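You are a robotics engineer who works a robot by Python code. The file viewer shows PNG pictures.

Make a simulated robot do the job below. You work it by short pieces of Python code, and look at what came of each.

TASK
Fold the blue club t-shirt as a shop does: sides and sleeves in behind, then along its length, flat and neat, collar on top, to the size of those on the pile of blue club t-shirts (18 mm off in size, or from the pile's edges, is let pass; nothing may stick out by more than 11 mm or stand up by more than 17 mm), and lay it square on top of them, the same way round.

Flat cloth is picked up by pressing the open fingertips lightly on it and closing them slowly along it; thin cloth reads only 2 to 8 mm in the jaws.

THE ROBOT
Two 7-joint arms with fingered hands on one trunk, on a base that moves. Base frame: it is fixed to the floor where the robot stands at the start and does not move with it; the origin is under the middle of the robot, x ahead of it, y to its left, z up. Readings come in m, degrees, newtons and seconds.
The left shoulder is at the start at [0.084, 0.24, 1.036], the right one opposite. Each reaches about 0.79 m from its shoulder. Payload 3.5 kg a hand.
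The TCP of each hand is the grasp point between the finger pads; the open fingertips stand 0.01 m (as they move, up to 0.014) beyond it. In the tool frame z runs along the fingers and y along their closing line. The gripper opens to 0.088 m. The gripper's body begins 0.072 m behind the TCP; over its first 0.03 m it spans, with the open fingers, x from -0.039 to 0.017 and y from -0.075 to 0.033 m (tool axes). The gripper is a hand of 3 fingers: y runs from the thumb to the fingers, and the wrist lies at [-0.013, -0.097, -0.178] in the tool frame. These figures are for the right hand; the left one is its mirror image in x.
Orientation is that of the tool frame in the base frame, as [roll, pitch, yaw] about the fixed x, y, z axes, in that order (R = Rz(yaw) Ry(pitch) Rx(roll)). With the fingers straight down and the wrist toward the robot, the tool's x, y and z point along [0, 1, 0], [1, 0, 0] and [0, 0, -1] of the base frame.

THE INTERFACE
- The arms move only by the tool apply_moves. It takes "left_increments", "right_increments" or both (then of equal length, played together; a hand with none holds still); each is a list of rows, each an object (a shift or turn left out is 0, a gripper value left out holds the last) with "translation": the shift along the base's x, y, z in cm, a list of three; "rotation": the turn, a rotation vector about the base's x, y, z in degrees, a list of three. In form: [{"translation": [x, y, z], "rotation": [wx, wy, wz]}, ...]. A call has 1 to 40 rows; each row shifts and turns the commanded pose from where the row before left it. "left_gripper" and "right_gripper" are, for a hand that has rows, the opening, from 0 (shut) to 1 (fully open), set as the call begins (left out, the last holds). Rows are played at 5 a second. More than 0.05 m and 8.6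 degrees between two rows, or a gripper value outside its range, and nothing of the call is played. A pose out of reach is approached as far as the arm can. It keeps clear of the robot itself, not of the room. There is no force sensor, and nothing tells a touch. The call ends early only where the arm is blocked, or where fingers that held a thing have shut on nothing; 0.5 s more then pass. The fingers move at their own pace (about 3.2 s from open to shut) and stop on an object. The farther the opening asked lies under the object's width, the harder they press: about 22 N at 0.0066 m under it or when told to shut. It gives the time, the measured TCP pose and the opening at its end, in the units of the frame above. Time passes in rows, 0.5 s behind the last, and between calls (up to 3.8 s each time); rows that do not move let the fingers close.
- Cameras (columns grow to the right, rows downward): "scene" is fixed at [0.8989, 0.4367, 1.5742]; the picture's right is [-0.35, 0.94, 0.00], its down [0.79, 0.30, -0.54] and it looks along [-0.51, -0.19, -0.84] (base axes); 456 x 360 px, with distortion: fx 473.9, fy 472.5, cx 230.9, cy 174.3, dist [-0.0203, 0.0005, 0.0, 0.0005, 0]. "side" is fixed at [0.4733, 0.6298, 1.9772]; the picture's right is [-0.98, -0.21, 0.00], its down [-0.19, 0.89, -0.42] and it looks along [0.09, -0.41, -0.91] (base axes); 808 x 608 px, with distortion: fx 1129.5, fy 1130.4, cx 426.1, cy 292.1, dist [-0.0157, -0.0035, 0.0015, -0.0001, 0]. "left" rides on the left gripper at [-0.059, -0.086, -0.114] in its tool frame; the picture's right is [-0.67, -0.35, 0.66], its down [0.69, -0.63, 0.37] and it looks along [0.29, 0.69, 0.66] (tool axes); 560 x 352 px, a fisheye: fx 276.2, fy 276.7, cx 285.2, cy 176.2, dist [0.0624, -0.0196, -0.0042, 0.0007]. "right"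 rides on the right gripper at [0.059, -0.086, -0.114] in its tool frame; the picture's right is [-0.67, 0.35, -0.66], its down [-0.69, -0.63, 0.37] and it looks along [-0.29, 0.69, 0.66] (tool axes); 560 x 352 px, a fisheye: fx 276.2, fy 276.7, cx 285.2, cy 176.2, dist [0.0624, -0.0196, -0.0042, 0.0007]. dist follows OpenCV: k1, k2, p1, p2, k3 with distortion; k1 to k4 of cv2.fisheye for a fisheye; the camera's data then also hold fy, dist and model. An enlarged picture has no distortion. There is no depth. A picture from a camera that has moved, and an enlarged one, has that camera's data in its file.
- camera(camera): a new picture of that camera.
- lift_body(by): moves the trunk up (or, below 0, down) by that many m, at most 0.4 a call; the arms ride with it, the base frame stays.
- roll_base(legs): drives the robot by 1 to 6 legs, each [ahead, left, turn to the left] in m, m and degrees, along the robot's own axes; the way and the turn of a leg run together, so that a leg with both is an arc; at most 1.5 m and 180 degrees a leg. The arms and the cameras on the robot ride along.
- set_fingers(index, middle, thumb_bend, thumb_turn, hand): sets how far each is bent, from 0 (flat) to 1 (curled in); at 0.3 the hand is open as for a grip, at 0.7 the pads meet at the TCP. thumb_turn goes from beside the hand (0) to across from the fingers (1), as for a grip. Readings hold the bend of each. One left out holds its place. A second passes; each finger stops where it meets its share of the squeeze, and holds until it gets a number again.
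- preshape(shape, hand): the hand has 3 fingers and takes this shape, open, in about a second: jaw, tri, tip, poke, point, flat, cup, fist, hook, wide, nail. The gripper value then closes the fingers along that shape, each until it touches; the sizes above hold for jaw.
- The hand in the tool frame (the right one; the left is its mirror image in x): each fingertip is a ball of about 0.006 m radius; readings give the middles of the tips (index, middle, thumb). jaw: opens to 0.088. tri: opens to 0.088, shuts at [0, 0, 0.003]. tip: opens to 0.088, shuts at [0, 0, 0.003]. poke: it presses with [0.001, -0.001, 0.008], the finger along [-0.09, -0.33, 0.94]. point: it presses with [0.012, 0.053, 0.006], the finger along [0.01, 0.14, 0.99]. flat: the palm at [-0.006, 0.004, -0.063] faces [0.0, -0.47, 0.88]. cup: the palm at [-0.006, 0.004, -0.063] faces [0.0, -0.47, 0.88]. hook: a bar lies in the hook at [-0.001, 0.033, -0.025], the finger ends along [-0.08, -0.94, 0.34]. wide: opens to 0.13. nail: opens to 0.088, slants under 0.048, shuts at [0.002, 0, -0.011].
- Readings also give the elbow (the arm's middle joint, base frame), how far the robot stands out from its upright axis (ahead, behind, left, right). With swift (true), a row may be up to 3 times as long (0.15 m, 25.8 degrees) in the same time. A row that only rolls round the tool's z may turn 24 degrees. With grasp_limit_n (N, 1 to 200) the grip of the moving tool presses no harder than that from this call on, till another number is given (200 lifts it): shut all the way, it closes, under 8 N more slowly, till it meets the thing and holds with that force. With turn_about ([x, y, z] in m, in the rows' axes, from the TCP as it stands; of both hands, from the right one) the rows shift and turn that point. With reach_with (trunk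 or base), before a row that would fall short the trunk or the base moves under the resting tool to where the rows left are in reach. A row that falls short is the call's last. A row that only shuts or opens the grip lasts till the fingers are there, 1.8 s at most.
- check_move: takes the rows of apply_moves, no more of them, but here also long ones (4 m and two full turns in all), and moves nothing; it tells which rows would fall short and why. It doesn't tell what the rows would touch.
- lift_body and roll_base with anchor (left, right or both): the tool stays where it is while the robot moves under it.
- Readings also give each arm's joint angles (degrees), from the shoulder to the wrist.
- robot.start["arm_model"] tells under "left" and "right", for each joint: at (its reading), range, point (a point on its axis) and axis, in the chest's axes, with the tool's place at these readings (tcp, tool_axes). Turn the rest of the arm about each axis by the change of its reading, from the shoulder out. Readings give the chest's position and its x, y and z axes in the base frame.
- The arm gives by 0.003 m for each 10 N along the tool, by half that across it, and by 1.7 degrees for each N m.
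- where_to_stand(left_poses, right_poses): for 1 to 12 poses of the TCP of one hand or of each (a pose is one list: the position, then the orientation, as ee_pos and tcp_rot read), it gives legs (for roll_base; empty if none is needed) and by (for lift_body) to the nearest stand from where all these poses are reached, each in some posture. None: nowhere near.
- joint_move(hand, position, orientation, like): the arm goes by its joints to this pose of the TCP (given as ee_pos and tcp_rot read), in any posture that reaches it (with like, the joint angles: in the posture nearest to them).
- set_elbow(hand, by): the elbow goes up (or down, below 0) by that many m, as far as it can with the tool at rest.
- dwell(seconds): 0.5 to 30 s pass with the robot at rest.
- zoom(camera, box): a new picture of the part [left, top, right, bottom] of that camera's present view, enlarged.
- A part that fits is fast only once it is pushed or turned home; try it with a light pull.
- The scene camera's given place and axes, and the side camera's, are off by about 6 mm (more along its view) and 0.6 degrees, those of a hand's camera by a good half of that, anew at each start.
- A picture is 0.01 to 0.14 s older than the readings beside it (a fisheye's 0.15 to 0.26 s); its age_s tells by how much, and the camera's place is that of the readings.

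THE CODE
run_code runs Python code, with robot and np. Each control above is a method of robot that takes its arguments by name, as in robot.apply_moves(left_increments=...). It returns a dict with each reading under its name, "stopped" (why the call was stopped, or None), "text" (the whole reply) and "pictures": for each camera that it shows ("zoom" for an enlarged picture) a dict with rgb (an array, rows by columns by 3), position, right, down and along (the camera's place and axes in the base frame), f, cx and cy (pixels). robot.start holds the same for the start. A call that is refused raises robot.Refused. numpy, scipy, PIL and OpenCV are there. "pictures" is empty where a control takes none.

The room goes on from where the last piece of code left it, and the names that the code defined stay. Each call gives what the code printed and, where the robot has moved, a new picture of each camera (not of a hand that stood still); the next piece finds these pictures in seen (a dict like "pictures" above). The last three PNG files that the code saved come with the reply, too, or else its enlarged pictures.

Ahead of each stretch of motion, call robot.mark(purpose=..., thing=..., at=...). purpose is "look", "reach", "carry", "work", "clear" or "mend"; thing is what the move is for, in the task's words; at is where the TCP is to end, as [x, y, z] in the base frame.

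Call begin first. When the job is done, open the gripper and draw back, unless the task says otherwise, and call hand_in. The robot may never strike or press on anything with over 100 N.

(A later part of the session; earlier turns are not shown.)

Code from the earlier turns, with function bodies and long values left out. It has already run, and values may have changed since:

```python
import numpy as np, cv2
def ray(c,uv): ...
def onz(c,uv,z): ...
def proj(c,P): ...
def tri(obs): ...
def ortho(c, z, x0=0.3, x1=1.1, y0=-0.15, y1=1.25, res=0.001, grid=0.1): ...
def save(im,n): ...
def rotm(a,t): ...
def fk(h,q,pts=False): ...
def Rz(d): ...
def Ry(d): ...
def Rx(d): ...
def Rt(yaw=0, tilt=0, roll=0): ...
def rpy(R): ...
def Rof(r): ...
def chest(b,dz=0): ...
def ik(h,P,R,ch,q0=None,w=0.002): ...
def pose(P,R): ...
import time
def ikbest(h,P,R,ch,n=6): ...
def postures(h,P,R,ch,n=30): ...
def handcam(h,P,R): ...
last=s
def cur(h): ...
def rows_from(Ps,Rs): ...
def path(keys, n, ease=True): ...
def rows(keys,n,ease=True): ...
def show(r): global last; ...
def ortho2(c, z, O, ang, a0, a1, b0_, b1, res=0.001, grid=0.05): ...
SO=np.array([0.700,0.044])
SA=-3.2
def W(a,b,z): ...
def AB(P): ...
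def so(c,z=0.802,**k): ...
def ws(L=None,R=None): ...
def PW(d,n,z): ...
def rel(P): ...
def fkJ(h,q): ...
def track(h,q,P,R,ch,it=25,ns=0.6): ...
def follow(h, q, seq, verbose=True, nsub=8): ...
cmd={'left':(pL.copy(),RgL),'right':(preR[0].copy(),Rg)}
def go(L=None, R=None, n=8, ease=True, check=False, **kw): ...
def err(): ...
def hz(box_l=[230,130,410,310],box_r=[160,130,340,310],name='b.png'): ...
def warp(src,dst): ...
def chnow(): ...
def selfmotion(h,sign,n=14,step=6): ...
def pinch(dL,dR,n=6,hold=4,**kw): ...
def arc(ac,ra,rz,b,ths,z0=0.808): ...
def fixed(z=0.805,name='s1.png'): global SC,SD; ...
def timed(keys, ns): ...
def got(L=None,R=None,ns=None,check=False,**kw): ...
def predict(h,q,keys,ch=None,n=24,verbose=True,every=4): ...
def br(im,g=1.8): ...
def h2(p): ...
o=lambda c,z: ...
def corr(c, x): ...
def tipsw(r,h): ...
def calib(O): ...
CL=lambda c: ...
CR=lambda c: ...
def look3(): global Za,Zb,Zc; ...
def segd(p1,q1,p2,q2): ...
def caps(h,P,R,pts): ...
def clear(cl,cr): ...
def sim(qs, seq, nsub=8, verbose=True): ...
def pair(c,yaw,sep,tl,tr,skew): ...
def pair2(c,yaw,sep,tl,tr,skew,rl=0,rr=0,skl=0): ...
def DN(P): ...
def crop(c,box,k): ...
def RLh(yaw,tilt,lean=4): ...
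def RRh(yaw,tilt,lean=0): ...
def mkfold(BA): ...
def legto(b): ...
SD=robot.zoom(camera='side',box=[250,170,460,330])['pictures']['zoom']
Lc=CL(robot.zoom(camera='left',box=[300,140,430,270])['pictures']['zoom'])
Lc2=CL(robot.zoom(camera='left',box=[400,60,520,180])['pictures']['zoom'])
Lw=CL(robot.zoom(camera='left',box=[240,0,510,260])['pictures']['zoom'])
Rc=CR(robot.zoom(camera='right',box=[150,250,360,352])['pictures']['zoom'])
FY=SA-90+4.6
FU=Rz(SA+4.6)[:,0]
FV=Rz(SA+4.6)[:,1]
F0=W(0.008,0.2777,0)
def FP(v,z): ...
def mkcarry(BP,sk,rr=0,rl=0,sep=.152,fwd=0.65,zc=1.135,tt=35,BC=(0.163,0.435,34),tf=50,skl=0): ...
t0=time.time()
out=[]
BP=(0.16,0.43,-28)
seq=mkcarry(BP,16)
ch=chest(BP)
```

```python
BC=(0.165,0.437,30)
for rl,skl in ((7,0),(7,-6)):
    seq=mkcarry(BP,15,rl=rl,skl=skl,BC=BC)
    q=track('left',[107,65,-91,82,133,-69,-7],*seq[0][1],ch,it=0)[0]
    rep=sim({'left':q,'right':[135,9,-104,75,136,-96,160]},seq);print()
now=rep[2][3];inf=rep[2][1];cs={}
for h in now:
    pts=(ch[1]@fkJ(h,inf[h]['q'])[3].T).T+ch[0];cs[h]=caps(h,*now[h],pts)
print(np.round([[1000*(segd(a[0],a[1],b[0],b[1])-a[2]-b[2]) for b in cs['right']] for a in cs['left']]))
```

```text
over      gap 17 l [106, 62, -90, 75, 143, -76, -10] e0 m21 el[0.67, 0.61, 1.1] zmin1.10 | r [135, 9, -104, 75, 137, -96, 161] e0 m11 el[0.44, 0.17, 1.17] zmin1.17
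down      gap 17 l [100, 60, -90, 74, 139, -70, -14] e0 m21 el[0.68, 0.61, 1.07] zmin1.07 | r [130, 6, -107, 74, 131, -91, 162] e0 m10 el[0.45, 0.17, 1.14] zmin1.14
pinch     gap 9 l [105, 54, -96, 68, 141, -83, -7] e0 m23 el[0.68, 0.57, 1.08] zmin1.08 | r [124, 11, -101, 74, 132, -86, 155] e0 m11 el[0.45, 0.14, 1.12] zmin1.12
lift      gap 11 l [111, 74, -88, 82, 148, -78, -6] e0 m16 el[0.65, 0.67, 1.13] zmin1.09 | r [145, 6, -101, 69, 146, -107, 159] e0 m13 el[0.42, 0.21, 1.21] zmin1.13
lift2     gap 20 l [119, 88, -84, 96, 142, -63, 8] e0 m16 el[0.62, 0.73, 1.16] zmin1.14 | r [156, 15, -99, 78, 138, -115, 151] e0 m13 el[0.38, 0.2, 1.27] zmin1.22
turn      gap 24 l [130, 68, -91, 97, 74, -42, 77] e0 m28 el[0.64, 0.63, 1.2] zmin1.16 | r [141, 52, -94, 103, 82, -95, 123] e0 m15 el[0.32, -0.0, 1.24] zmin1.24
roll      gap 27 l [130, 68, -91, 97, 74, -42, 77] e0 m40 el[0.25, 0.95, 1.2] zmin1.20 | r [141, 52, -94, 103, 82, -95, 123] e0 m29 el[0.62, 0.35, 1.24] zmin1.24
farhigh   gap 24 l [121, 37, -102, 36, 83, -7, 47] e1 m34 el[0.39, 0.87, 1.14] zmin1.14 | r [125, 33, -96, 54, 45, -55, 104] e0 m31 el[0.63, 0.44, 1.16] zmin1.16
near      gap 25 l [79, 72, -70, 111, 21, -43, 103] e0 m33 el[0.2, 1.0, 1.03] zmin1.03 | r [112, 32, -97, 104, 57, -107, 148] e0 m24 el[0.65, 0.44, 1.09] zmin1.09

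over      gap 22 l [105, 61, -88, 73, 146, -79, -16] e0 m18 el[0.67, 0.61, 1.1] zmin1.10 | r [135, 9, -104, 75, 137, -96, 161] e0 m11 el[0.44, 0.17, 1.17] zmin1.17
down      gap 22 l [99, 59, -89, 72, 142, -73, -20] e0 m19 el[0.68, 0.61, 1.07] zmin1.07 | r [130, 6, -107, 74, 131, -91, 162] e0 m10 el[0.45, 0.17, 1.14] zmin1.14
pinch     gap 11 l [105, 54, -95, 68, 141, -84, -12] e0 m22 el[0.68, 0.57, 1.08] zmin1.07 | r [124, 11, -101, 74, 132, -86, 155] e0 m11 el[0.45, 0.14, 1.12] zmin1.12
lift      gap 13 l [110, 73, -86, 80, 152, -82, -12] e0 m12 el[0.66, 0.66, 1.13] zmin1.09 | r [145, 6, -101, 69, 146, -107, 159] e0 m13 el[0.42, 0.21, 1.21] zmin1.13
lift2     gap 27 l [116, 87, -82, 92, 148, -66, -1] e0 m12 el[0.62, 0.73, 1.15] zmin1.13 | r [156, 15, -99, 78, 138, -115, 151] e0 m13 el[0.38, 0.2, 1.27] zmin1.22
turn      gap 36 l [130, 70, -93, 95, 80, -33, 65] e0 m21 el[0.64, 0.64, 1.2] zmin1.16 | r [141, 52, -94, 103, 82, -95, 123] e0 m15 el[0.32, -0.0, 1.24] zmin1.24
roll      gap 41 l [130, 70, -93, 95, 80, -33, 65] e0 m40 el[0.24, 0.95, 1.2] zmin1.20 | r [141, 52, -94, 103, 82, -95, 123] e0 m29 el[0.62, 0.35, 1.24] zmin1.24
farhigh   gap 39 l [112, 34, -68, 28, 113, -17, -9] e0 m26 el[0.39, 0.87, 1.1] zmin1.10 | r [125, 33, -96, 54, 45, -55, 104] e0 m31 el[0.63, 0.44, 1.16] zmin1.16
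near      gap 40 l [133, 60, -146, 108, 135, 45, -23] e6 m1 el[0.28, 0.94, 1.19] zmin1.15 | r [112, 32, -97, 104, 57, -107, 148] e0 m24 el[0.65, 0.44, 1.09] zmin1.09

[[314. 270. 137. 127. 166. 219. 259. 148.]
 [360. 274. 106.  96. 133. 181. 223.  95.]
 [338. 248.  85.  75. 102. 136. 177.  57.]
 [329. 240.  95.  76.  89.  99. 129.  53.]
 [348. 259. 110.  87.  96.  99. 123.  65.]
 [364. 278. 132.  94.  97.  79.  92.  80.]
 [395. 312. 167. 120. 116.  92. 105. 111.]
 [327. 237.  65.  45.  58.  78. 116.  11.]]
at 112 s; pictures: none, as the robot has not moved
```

```python
robot.mark(purpose='reach',thing='fold of the blue club t-shirt',at=seq[1][2][0].tolist())
r=robot.roll_base(legs=[legto((0.160,0.430,-28))]);show(r);cmd['left']=cur('left');cmd['right']=cur('right');err()
Bn=tuple(last['robot x, y, heading'])
seq=mkcarry(Bn,15,rl=7,skl=-3,BC=BC)
pre=[('now',cmd['left'],cmd['right'],Bn,0),('mid',(seq[0][1][0]+[0.0,0,0.025],seq[0][1][1]),(seq[0][2][0]+[-0.012,0,0.035],Rt(-15,-8)),Bn,0)]
sim({'left':last['left_joint angles'],'right':last['right_joint angles']},pre+seq[:4]);
fixed(0.815)
```

```text
t 113.8 stopped None
left [0.7857, 0.277, 0.9151] [-172.4, -2.4, -27.4] w 0.0359 bend [0.53, 0.53, 0.54, 1.0] q [88.1, 49.4, -43.5, 71.5, 131.9, -107.3, -15.9] el [0.676, 0.576, 1.022]
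right [0.6563, 0.3517, 0.915] [173.7, 0.9, 132.5] w 0.0359 bend [0.53, 0.53, 0.53, 1.0] q [114.5, 31.1, -79.9, 97.8, 93.6, -52.1, 42.6] el [0.415, 0.029, 1.108]
base [0.1625, 0.4302, -27.8] chest [0.2136, 0.4059, 1.0414] trunk [-0.128, 0.327]
  left ab [0.0726 0.2374 0.9151] meas-cmd mm [0. 0. 0.] rot [0. 0. 0.] tips z [0.9091 0.9095 0.9155]
  right ab [-0.0608  0.3048  0.915 ] meas-cmd mm [0. 0. 0.] rot [0. 0. 0.] tips z [0.9153 0.9146 0.9089]
now       gap 75 l [88, 48, -44, 71, 132, -107, -16] e0 m32 el[0.68, 0.57, 1.02] zmin1.02 | r [114, 32, -80, 99, 93, -52, 43] e0 m45 el[0.42, 0.03, 1.11] zmin1.11
mid       gap 77 l [87, 55, -49, 73, 131, -104, 6] e0 m33 el[0.68, 0.61, 1.03] zmin1.02 | r [133, 24, -95, 97, 107, -79, 114] e0 m37 el[0.42, 0.09, 1.19] zmin1.12
over      gap 19 l [84, 55, -49, 74, 128, -101, 4] e0 m34 el[0.68, 0.61, 1.01] zmin1.01 | r [139, 9, -109, 76, 140, -91, 158] e0 m14 el[0.44, 0.18, 1.18] zmin1.18
down      gap 19 l [78, 52, -49, 73, 122, -96, -1] e0 m37 el[0.67, 0.61, 0.98] zmin0.98 | r [134, 5, -111, 75, 134, -86, 159] e0 m13 el[0.45, 0.18, 1.15] zmin1.15
pinch     gap 10 l [85, 50, -57, 68, 125, -108, 6] e0 m39 el[0.68, 0.58, 1.0] zmin0.99 | r [128, 11, -106, 75, 135, -81, 152] e0 m14 el[0.45, 0.15, 1.14] zmin1.14
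lift      gap 12 l [86, 66, -44, 81, 136, -102, 9] e0 m28 el[0.67, 0.66, 1.05] zmin1.01 | r [148, 6, -106, 70, 148, -103, 156] e0 m16 el[0.42, 0.21, 1.22] zmin1.15
at 114 s; pictures: scene, right, left, side, s1.png
```

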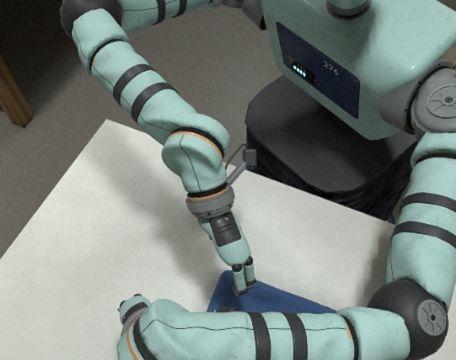

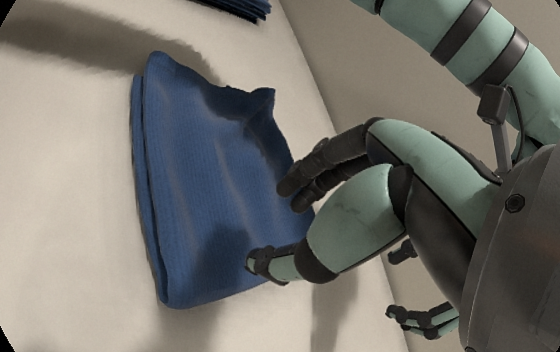

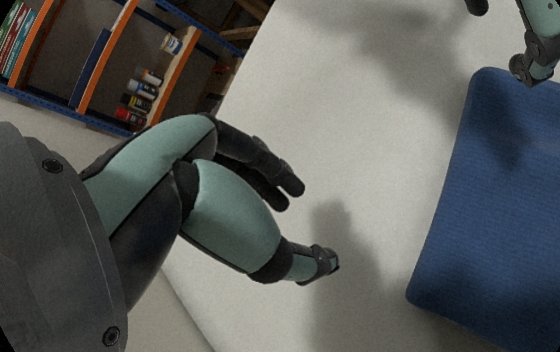

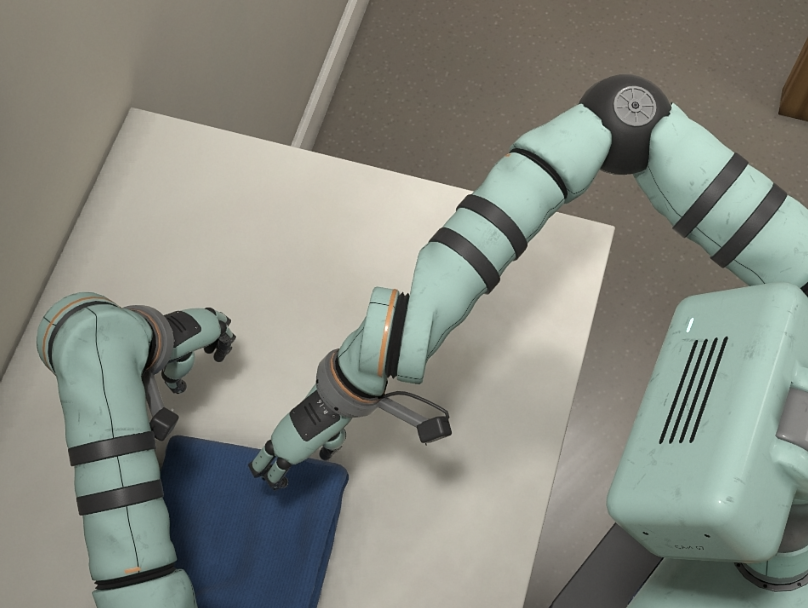

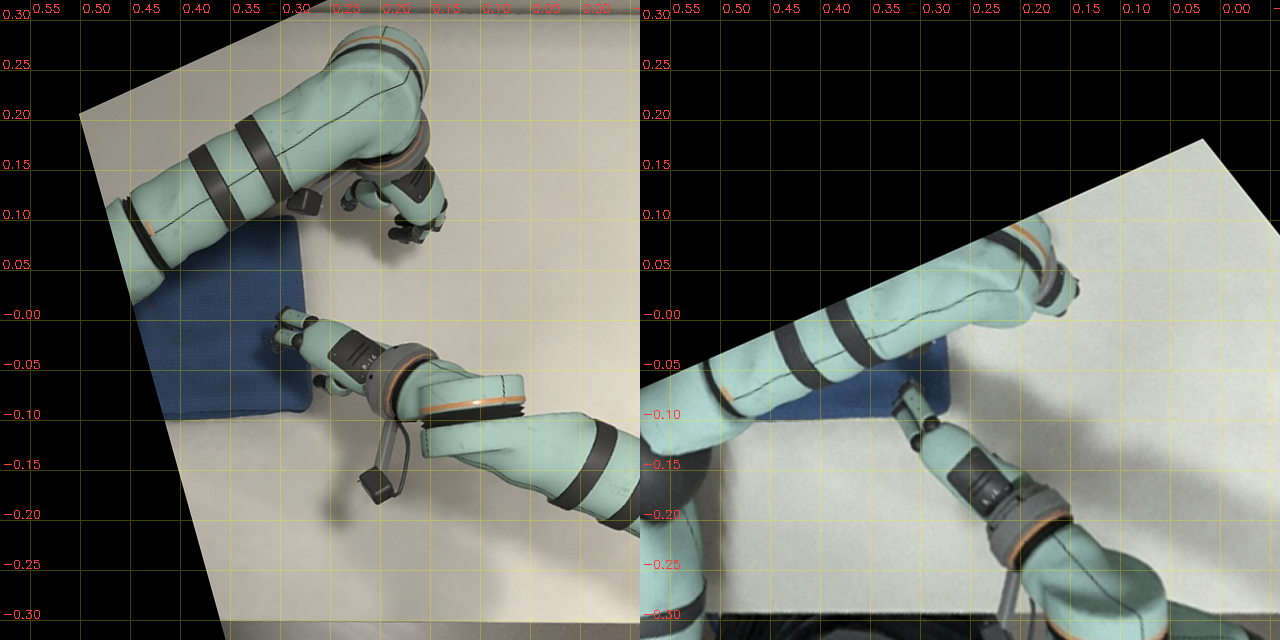

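```python
Lc=CL(robot.zoom(camera='left',box=[340,60,560,340])['pictures']['zoom']);Rc=CR(robot.zoom(camera='right',box=[100,30,340,320])['pictures']['zoom'])
Rc2=CR(robot.zoom(camera='right',box=[130,230,230,330])['pictures']['zoom'])
Rc3=CR(robot.zoom(camera='right',box=[120,30,300,160])['pictures']['zoom'])
oo=lambda c,z:br(ortho2(c,z,F0[:2],SA+4.6,-0.13,0.13,-0.03,0.10,res=0.0004,grid=0.02),1.5)
save(np.hstack([oo(Lc,0.812),oo(Rc,0.812),oo(SD,0.812),oo(SC,0.812)]),'a.png');save(np.hstack([br(Rc2['rgb'],2),br(Rc3['rgb'],2)]),'c.png')
kL=[p[1] for p in pre[1:]+seq[:5]];kR=[p[2] for p in pre[1:]+seq[:5]];ns=[9,9,3,3,6,6]
print(robot.check_move(left_increments=timed([cmd['left']]+kL,ns),right_increments=timed([cmd['right']]+kR,ns))['text'])
```

```text
right hand would fall short: row 29, 30, 31, 32, 33 (row 29: the arm would meet the robot's body; short by 0.01 m and 1.0 degrees; another posture of the arm reaches the last pose; with reach_with the robot looks for a place from which the rows are in reach)
left fingertips at the last pose, as now bent (base frame): [[0.787, 0.341, 1.062], [0.8, 0.344, 1.061], [0.777, 0.389, 1.053]]
right fingertips at the last pose, as now bent (base frame): [[0.659, 0.297, 1.061], [0.647, 0.29, 1.06], [0.627, 0.336, 1.052]]
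at 114 s; pictures: scene, side, a.png, c.png
```

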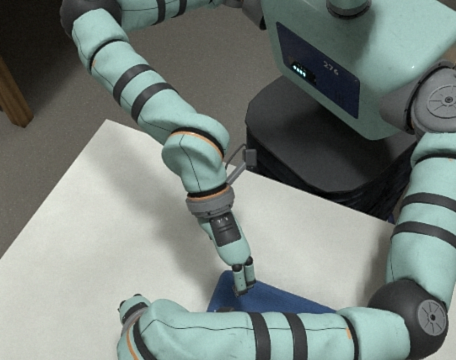

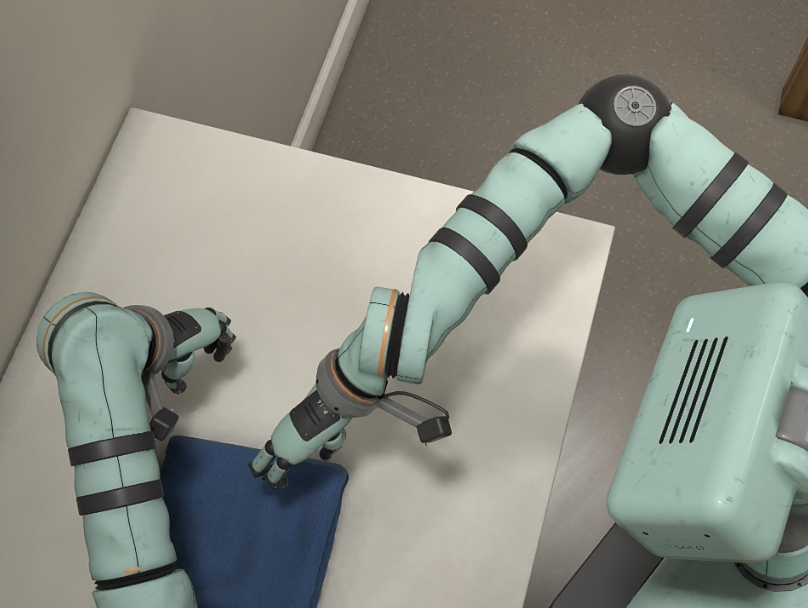

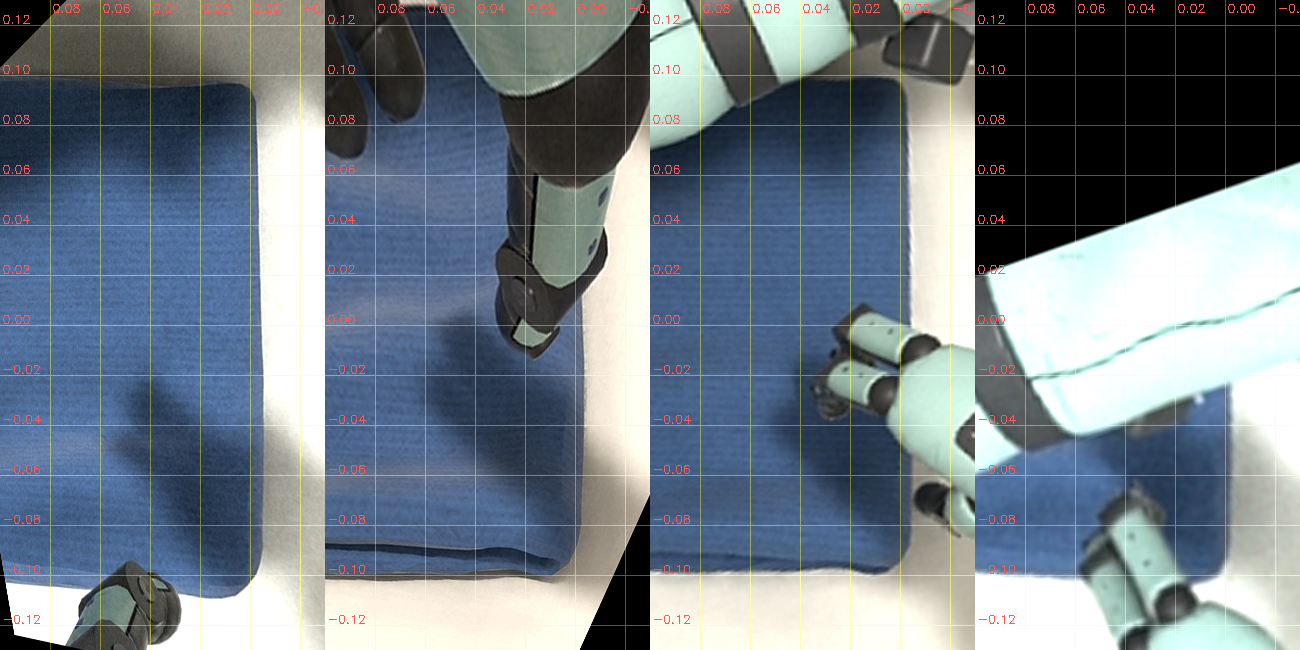

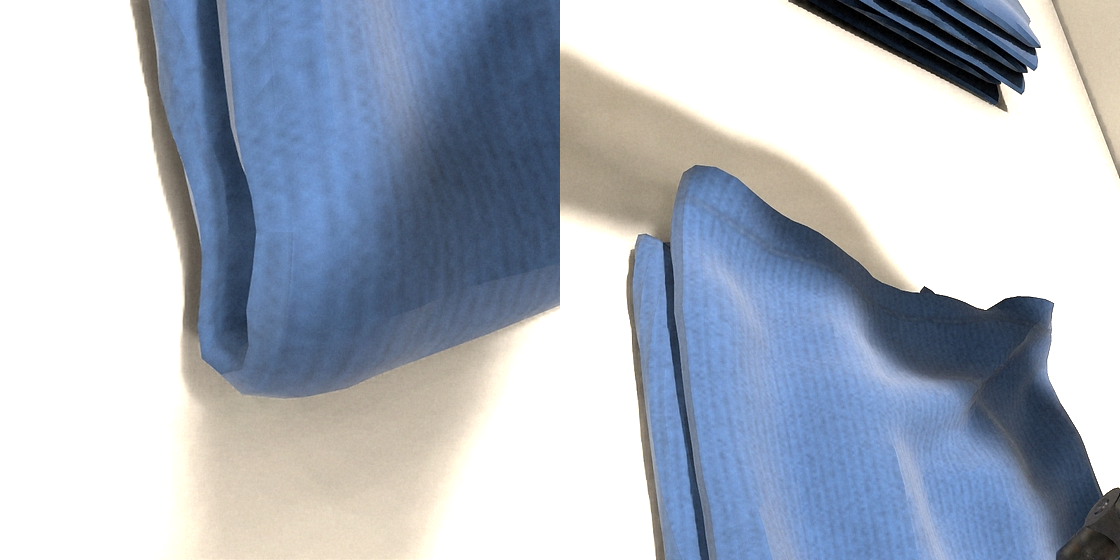

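```python
F0=F0-0.003*FV-0.0015*FU
SEP=0.152;SK=15;RLn=7;SKL=-3
def PP(c,y,t,tl=None,sep=SEP,rl=RLn): return pair2(c,y,sep,t if tl is None else tl,t,SK,rl,0,SKL)
h_=Bn[2];cturn=np.array([Bn[0],Bn[1],0])+0.66*Rz(h_)[:,0]+0.02*Rz(h_)[:,1]+[0,0,1.135];print(cturn)
K={'over':PP(FP(0.004,.865),FY,-14),'down':PP(FP(0.004,.815),FY,-14),'pinch':PP(FP(0.02,.815),FY,-28),
   'lift':PP(FP(0.0,0.90),FY+4,-12),'lift2':PP(FP(-0.045,1.02)-0.005*FU,FY+16,8),'turn':PP(cturn,h_-19,32)}
mid=((K['over'][0][0]+[0.0,0,0.03],K['over'][0][1]),(K['over'][1][0]+[-0.012,0,0.04],Rt(-15,-8)))
kL=[mid[0]]+[K[k][0] for k in K];kR=[mid[1]]+[K[k][1] for k in K];ns=[8,8,2,3,4,6,8]
print(robot.check_move(left_increments=timed([cmd['left']]+kL,ns),right_increments=timed([cmd['right']]+kR,ns))['text'])
sim({'left':last['left_joint angles'],'right':last['right_joint angles']},[pre[0],('mid',*mid,Bn,0)]+[(k,*K[k],Bn,0) for k in K]);
```

```text
[0.7557 0.1401 1.135 ]
every row is in reach
left fingertips at the last pose, as now bent (base frame): [[0.823, 0.172, 1.146], [0.834, 0.181, 1.145], [0.797, 0.206, 1.119]]
right fingertips at the last pose, as now bent (base frame): [[0.722, 0.08, 1.146], [0.714, 0.068, 1.144], [0.683, 0.099, 1.119]]
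now       gap 75 l [88, 48, -44, 71, 132, -107, -16] e0 m32 el[0.68, 0.57, 1.02] zmin1.02 | r [114, 32, -80, 99, 93, -52, 43] e0 m45 el[0.42, 0.03, 1.11] zmin1.11
mid       gap 77 l [87, 55, -49, 73, 130, -104, 6] e0 m33 el[0.68, 0.61, 1.03] zmin1.02 | r [133, 25, -95, 98, 107, -79, 114] e0 m37 el[0.42, 0.09, 1.19] zmin1.12
over      gap 19 l [83, 54, -49, 74, 127, -101, 3] e0 m34 el[0.68, 0.61, 1.01] zmin1.01 | r [139, 9, -109, 77, 139, -90, 158] e0 m14 el[0.44, 0.18, 1.18] zmin1.18
down      gap 19 l [78, 52, -49, 73, 122, -95, -1] e0 m38 el[0.67, 0.61, 0.98] zmin0.98 | r [134, 6, -111, 76, 134, -86, 159] e0 m13 el[0.45, 0.18, 1.15] zmin1.15
pinch     gap 10 l [85, 49, -57, 68, 124, -108, 6] e0 m40 el[0.68, 0.58, 1.0] zmin0.99 | r [128, 11, -106, 76, 135, -81, 152] e0 m13 el[0.45, 0.14, 1.14] zmin1.14
lift      gap 11 l [86, 57, -48, 76, 129, -100, 9] e0 m35 el[0.68, 0.62, 1.03] zmin1.01 | r [142, 12, -108, 78, 140, -93, 155] e0 m17 el[0.43, 0.17, 1.2] zmin1.14
lift2     gap 21 l [88, 65, -39, 87, 123, -84, 22] e0 m35 el[0.67, 0.65, 1.06] zmin1.03 | r [155, 22, -108, 89, 132, -101, 149] e0 m15 el[0.38, 0.15, 1.27] zmin1.21
turn      gap 28 l [100, 56, -44, 91, 77, -71, 63] e0 m46 el[0.68, 0.59, 1.09] zmin1.06 | r [146, 53, -102, 100, 84, -83, 116] e0 m16 el[0.31, 0.0, 1.26] zmin1.26
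at 114 s; pictures: scene, side
```

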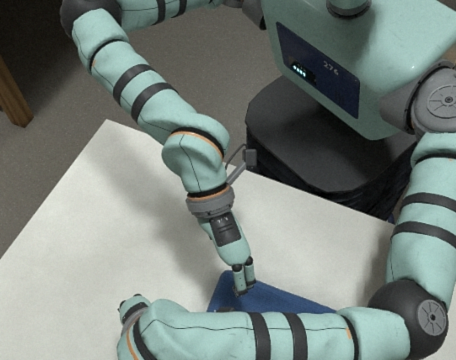

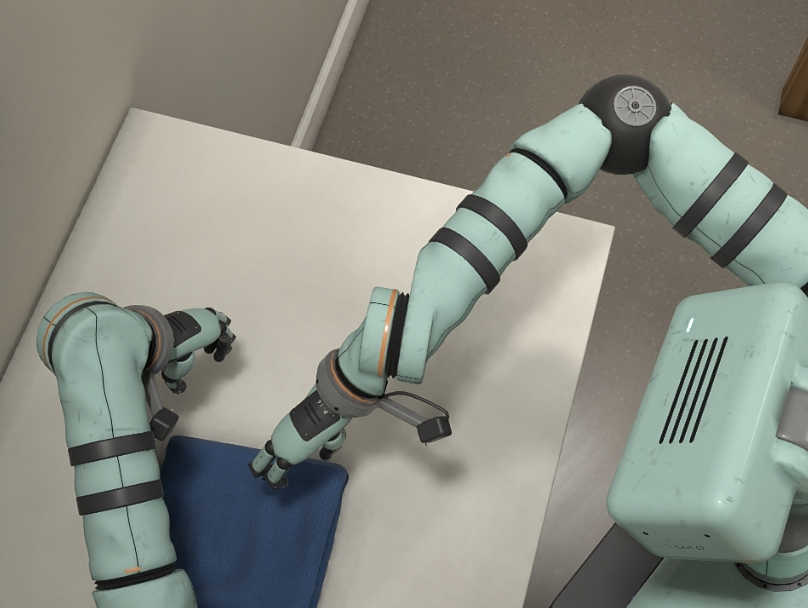

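```python
def hand(h,u,v,z,tilt):
    Lp,Rp=PP(FP(0,0),FY,tilt);return (FP(v,z)+u*FU,(Lp if h=='left' else Rp)[1])
dL=hand('left',0.075,0.004,0.8155,-14);dR=hand('right',-0.072,0.005,0.8147,-14)
up=lambda p,dz:(p[0]+[0,0,dz],p[1])
kL=[up(dL,0.08),up(dL,0.035),dL];kR=[(dR[0]+[-0.012,0,0.088],Rt(-15,-8)),up(dR,0.035),dR];ns=[9,9,5]
t=robot.check_move(left_increments=timed([cmd['left']]+kL,ns),right_increments=timed([cmd['right']]+kR,ns))['text'];print(t)
if t.startswith('every'):
    r=got(L=kL,R=kR,ns=ns)
    Lz2,Rz2=hz()
    def FF(P): P=np.asarray(P).reshape(-1,3);d=P-F0;return np.stack([d@FU,d@FV,P[:,2]],1)
    print(FF(tipsw(last,'left')),FF(tipsw(last,'right')))
```

```text
every row is in reach
left fingertips at the last pose, as now bent (base frame): [[0.79, 0.301, 0.808], [0.804, 0.3, 0.806], [0.798, 0.349, 0.819]]
right fingertips at the last pose, as now bent (base frame): [[0.661, 0.3, 0.806], [0.647, 0.297, 0.805], [0.642, 0.346, 0.818]]
t 119.2 stopped None
left [0.7964, 0.3242, 0.8164] [-166.2, 6.9, -1.7] w 0.0361 bend [0.53, 0.54, 0.54, 1.0] q [78.3, 53.4, -48.5, 74.4, 121.8, -95.8, 0.0] el [0.67, 0.613, 0.985]
right [0.65, 0.3217, 0.8154] [-166.0, 0.0, 16.5] w 0.0359 bend [0.53, 0.53, 0.53, 1.0] q [125.6, 7.1, -100.4, 73.8, 126.9, -98.4, 165.3] el [0.45, 0.159, 1.119]
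base [0.1625, 0.4302, -27.8] chest [0.2136, 0.4069, 1.0413] trunk [-0.128, 0.327]
  left ab [0.0806 0.2851 0.8164] meas-cmd mm [-0.5  0.6  0.9] rot [ 0.2 -0.1 -0.1] tips z [0.8087 0.8075 0.8197]
  right ab [-0.0654  0.2745  0.8154] meas-cmd mm [0.  0.7 0.7] rot [0.  0.  0.1] tips z [0.807  0.8064 0.8185]
[[ 0.0679 -0.017   0.8087]
 [ 0.0814 -0.0184  0.8075]
 [ 0.0761  0.0315  0.8197]] [[-0.0616 -0.0162  0.807 ]
 [-0.0746 -0.0189  0.8064]
 [-0.0784  0.0296  0.8185]]
at 119 s; pictures: scene, right, left, side, b.png
```

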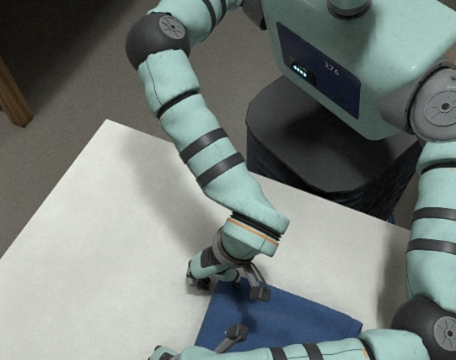

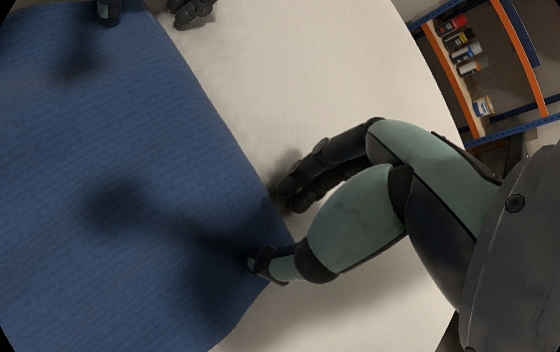

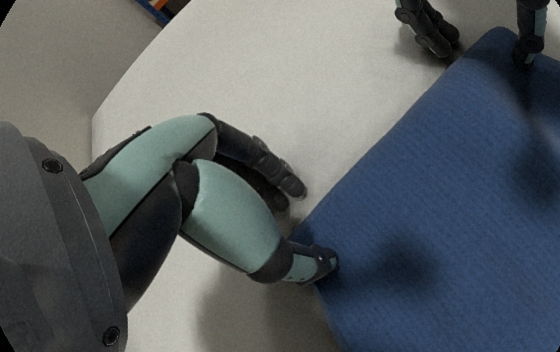

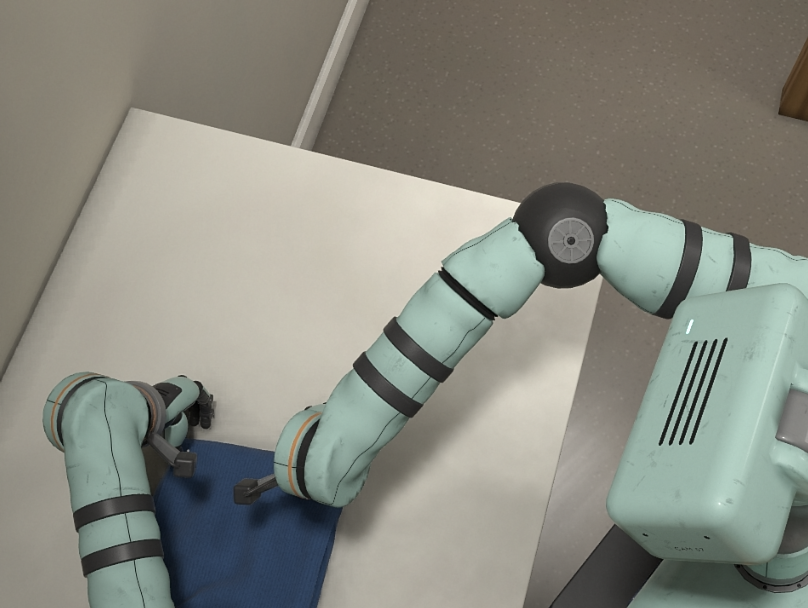

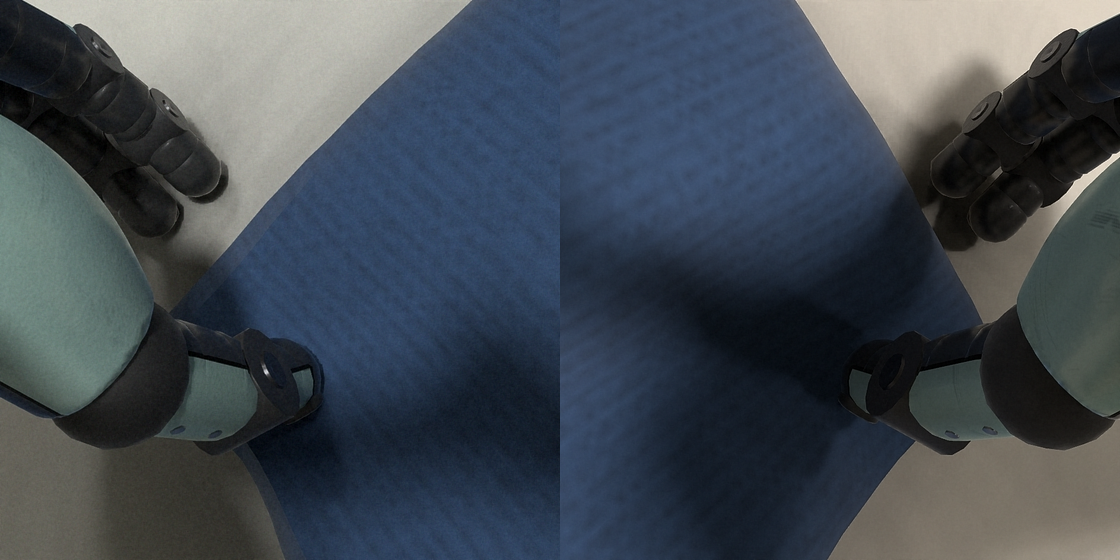

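```python
cL=hand('left',0.076,0.0225,0.8148,-32);cR=hand('right',-0.0765,0.022,0.8140,-32)
l1L=hand('left',0.076,0.020,0.845,-28);l1R=hand('right',-0.0765,0.0195,0.844,-28)
l2L=hand('left',0.076,0.012,0.885,-20);l2R=hand('right',-0.0765,0.0115,0.884,-20)
K['lift2']=PP(FP(-0.045,1.02)-0.005*FU,FY+16,8)
t=robot.check_move(left_increments=timed([cmd['left'],cL,l1L,l2L,K['lift2'][0],K['turn'][0]],[6,3,3,8,8]),right_increments=timed([cmd['right'],cR,l1R,l2R,K['lift2'][1],K['turn'][1]],[6,3,3,8,8]))['text'];print(t)
if t.startswith('every'):
    robot.mark(purpose='work',thing='pinch the fold of the blue club t-shirt',at=cR[0].tolist())
    r=got(L=[cL,cL],R=[cR,cR],ns=[6,3],left_gripper=0.0,right_gripper=0.0,grasp_limit_n=16)
    a,b=hz(name='a.png');print(FF(tipsw(last,'left')),FF(tipsw(last,'right')))
    i1=robot.zoom(camera='left',box=[420,0,560,110])['pictures']['zoom'];i2=robot.zoom(camera='right',box=[70,0,240,110])['pictures']['zoom'];save(np.hstack([br(i1['rgb']),br(i2['rgb'])]),'c.png')
```

```text
every row is in reach
left fingertips at the last pose, as now bent (base frame): [[0.822, 0.173, 1.146], [0.833, 0.182, 1.144], [0.796, 0.206, 1.119]]
right fingertips at the last pose, as now bent (base frame): [[0.722, 0.08, 1.146], [0.714, 0.068, 1.145], [0.683, 0.098, 1.119]]
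t 121.4 stopped None
left [0.7977, 0.3424, 0.8155] [-148.5, 6.9, -1.6] w 0.0 bend [0.69, 0.7, 0.7, 1.0] q [86.9, 49.0, -58.9, 67.0, 125.4, -111.4, 8.3] el [0.675, 0.574, 1.008]
right [0.6448, 0.3382, 0.8151] [-148.2, 0.1, 16.4] w 0.0 bend [0.69, 0.71, 0.7, 1.0] q [118.3, 13.5, -93.0, 75.1, 128.1, -91.2, 156.5] el [0.449, 0.116, 1.096]
base [0.1625, 0.4302, -27.8] chest [0.2135, 0.4067, 1.0413] trunk [-0.128, 0.327]
  left ab [0.0809 0.3034 0.8155] meas-cmd mm [0.2 0.3 0.7] rot [-0.1 -0.1  0. ] tips z [0.8096 0.8097 0.8181]
  right ab [-0.0715  0.2907  0.8151] meas-cmd mm [-0.2  0.3  1.1] rot [-0.2  0.   0. ] tips z [0.8102 0.8097 0.8181]
[[0.0726 0.0222 0.8096]
 [0.0844 0.0222 0.8097]
 [0.078  0.0346 0.8181]] [[-0.0713  0.024   0.8102]
 [-0.0859  0.0204  0.8097]
 [-0.0792  0.0346  0.8181]]
at 122 s; pictures: scene, right, left, side, a.png, c.png
```

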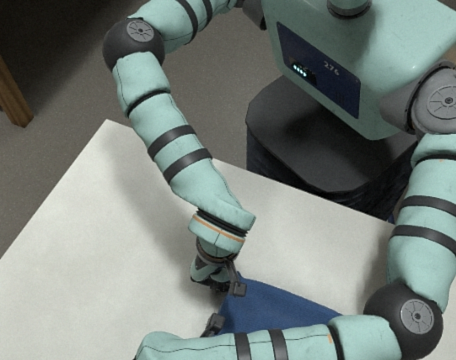

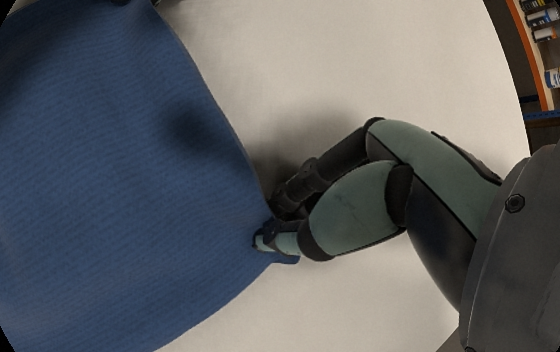

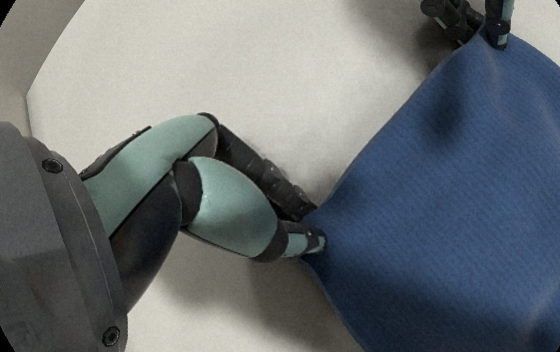

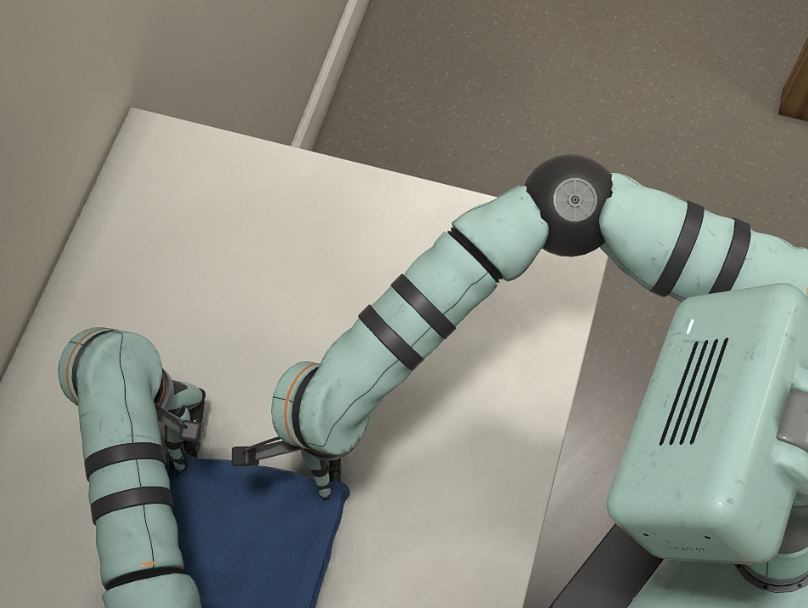

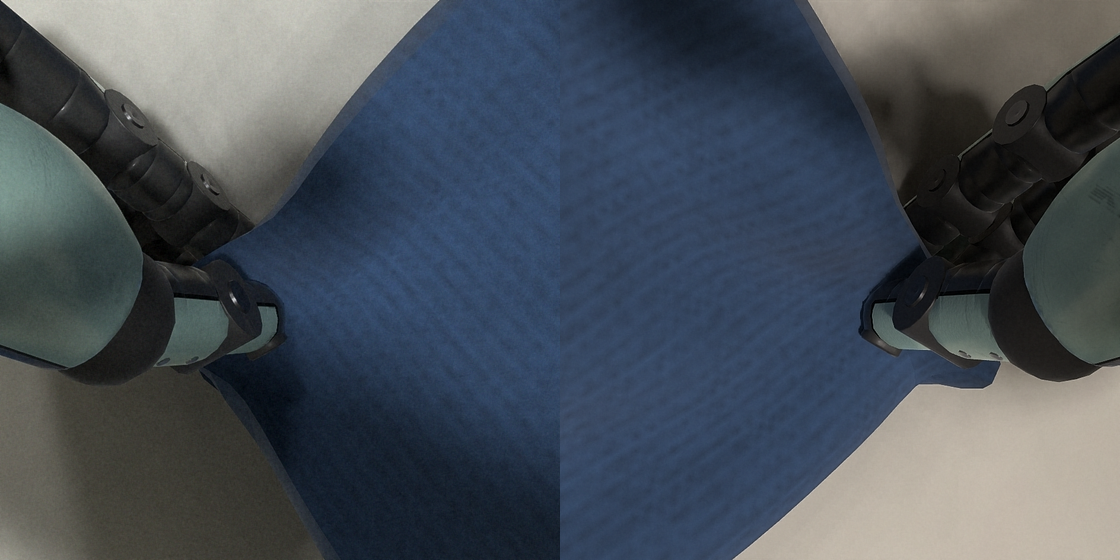

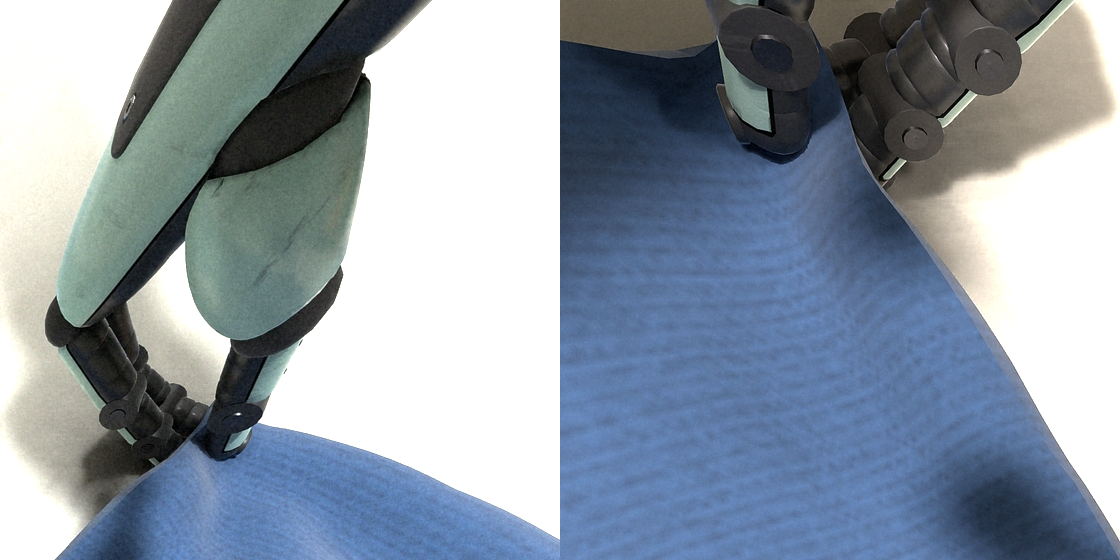

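```python
robot.mark(purpose='carry',thing='folded blue club t-shirt to the pile',at=PW(-0.11,-0.076,0.885).tolist())
r=got(L=[l1L,l2L],R=[l1R,l2R],ns=[4,4])
Lz2,Rz2=hz([280,0,560,280],[60,0,340,280])
Zb=robot.zoom(camera='scene',box=[170,240,370,360])['pictures']['zoom'];save(cv2.resize(br(Zb['rgb']),None,fx=2,fy=2,interpolation=cv2.INTER_CUBIC),'c.png')
```

```text
t 124.7 stopped None
left [0.7979, 0.3323, 0.8857] [-160.4, 6.9, -1.7] w 0.0 bend [0.68, 0.7, 0.7, 1.0] q [88.8, 55.0, -52.4, 72.3, 131.2, -108.7, 8.5] el [0.677, 0.6, 1.033]
right [0.6453, 0.3279, 0.8843] [-160.0, -0.1, 16.4] w 0.0 bend [0.68, 0.7, 0.7, 1.0] q [130.6, 13.2, -95.1, 75.8, 135.9, -101.5, 162.7] el [0.438, 0.142, 1.157]
base [0.1625, 0.4302, -27.8] chest [0.214, 0.4069, 1.0412] trunk [-0.128, 0.327]
  left ab [0.0817 0.2933 0.8857] meas-cmd mm [0.2 0.7 0.7] rot [-0.  -0.1 -0.1] tips z [0.8815 0.8791 0.8853]
  right ab [-0.0705  0.2804  0.8843] meas-cmd mm [-0.   0.5  0.3] rot [ 0.  -0.1  0. ] tips z [0.8794 0.879  0.8847]
at 127 s; pictures: scene, right, left, side, b.png, c.png
```

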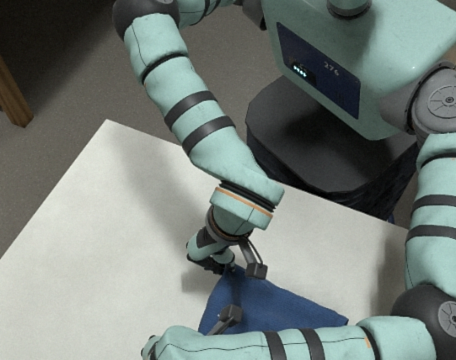

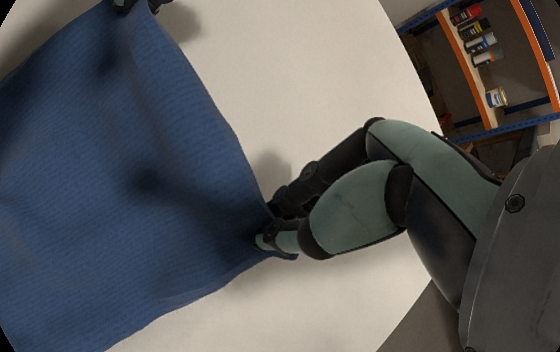

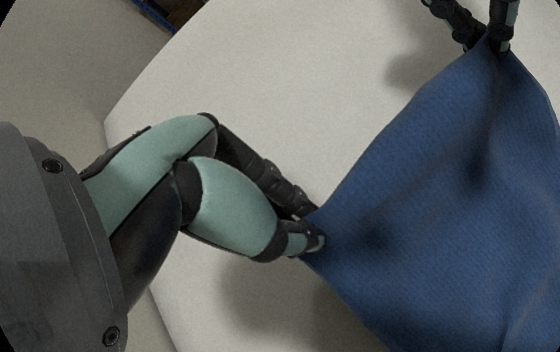

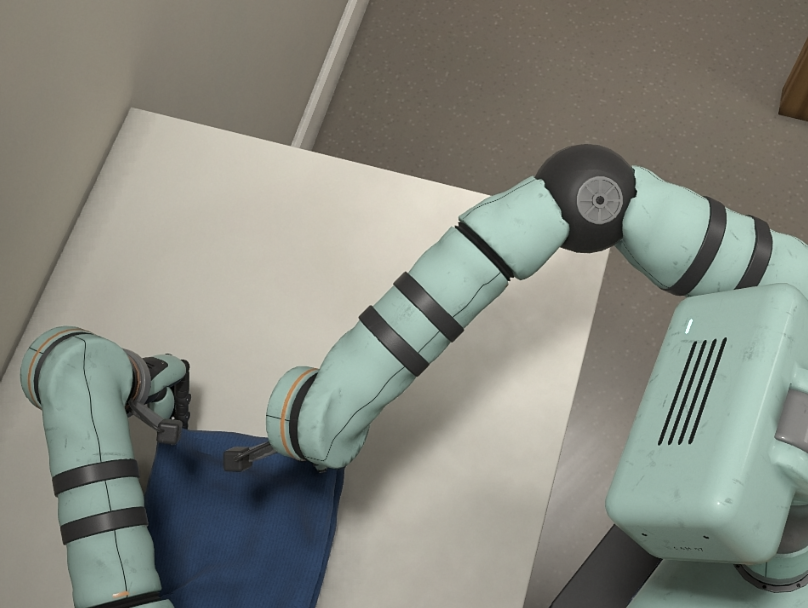

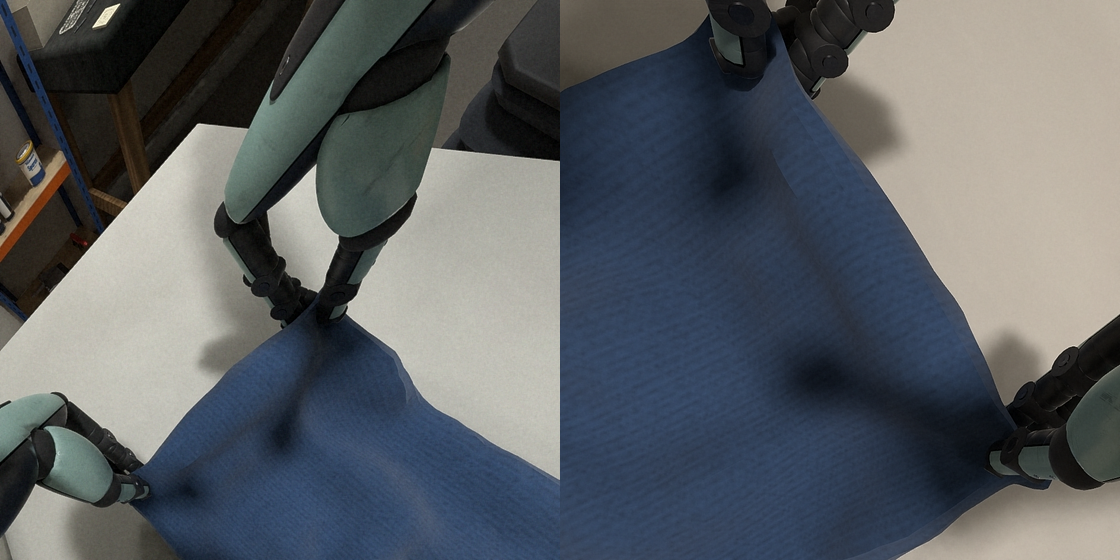

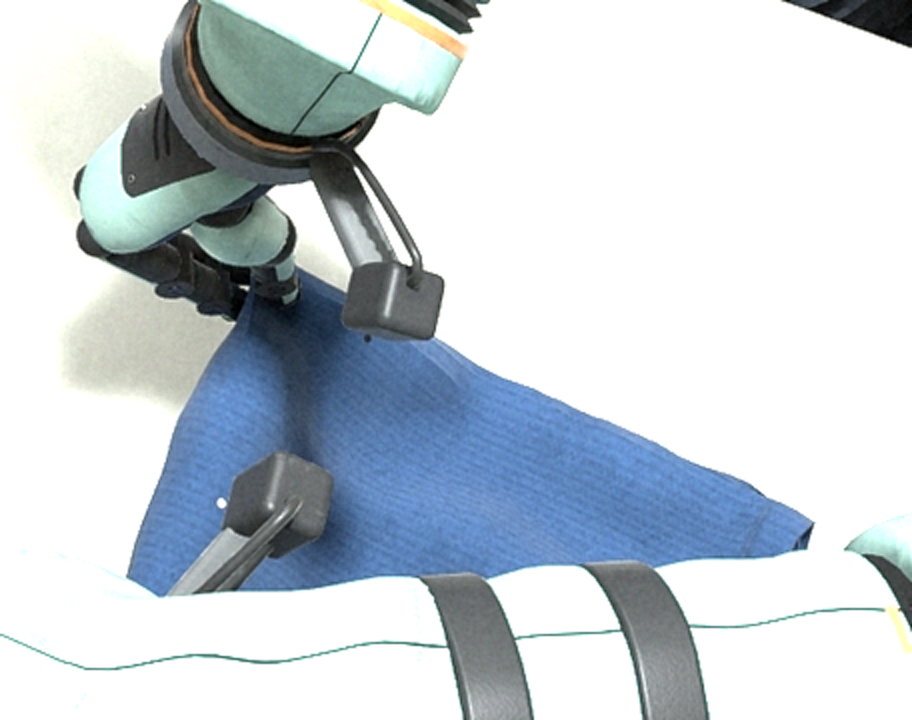

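```python
SEP=0.156
def PP(c,y,t,tl=None,rl=RLn,sk=None): return pair2(c,y,SEP,t if tl is None else tl,t,SK if sk is None else sk,rl,0,SKL)
k1=PP(FP(-0.015,0.955),FY+6,-6);k2=PP(FP(-0.045,1.04)-0.005*FU,FY+17,9);k3=PP(cturn,h_-19,30)
kL=[k1[0],k2[0],k3[0]];kR=[k1[1],k2[1],k3[1]]
t=robot.check_move(left_increments=rows([cmd['left']]+kL,26),right_increments=rows([cmd['right']]+kR,26))['text'];print(t)
if t.startswith('every'):
    r=go(L=kL,R=kR,n=26)
```

```text
every row is in reach
left fingertips at the last pose, as now bent (base frame): [[0.812, 0.186, 1.135], [0.823, 0.195, 1.133], [0.807, 0.198, 1.126]]
right fingertips at the last pose, as now bent (base frame): [[0.705, 0.089, 1.133], [0.698, 0.078, 1.132], [0.691, 0.092, 1.126]]
t 132.3 stopped None
left [0.8122, 0.1936, 1.135] [149.9, 7.2, 40.2] w 0.0 bend [0.68, 0.68, 0.7, 1.0] q [101.8, 56.2, -44.1, 89.2, 81.2, -72.8, 61.5] el [0.673, 0.589, 1.097]
right [0.698, 0.0863, 1.1358] [150.2, 0.3, 58.1] w 0.0 bend [0.67, 0.7, 0.7, 1.0] q [131.7, 52.5, -80.8, 98.0, 84.3, -97.6, 111.2] el [0.327, -0.02, 1.211]
base [0.1625, 0.4302, -27.8] chest [0.2134, 0.406, 1.0413] trunk [-0.128, 0.327]
  left ab [0.1037 0.1556 1.135 ] meas-cmd mm [-0.3  0.1  0. ] rot [ 0.1  0.3 -0. ] tips z [1.1341 1.1323 1.127 ]
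  right ab [-0.0044  0.0421  1.1358] meas-cmd mm [-0.8 -0.4  0.8] rot [-0.1  0.3 -0.1] tips z [1.1346 1.1328 1.1276]
at 133 s; pictures: scene, right, left, side
```

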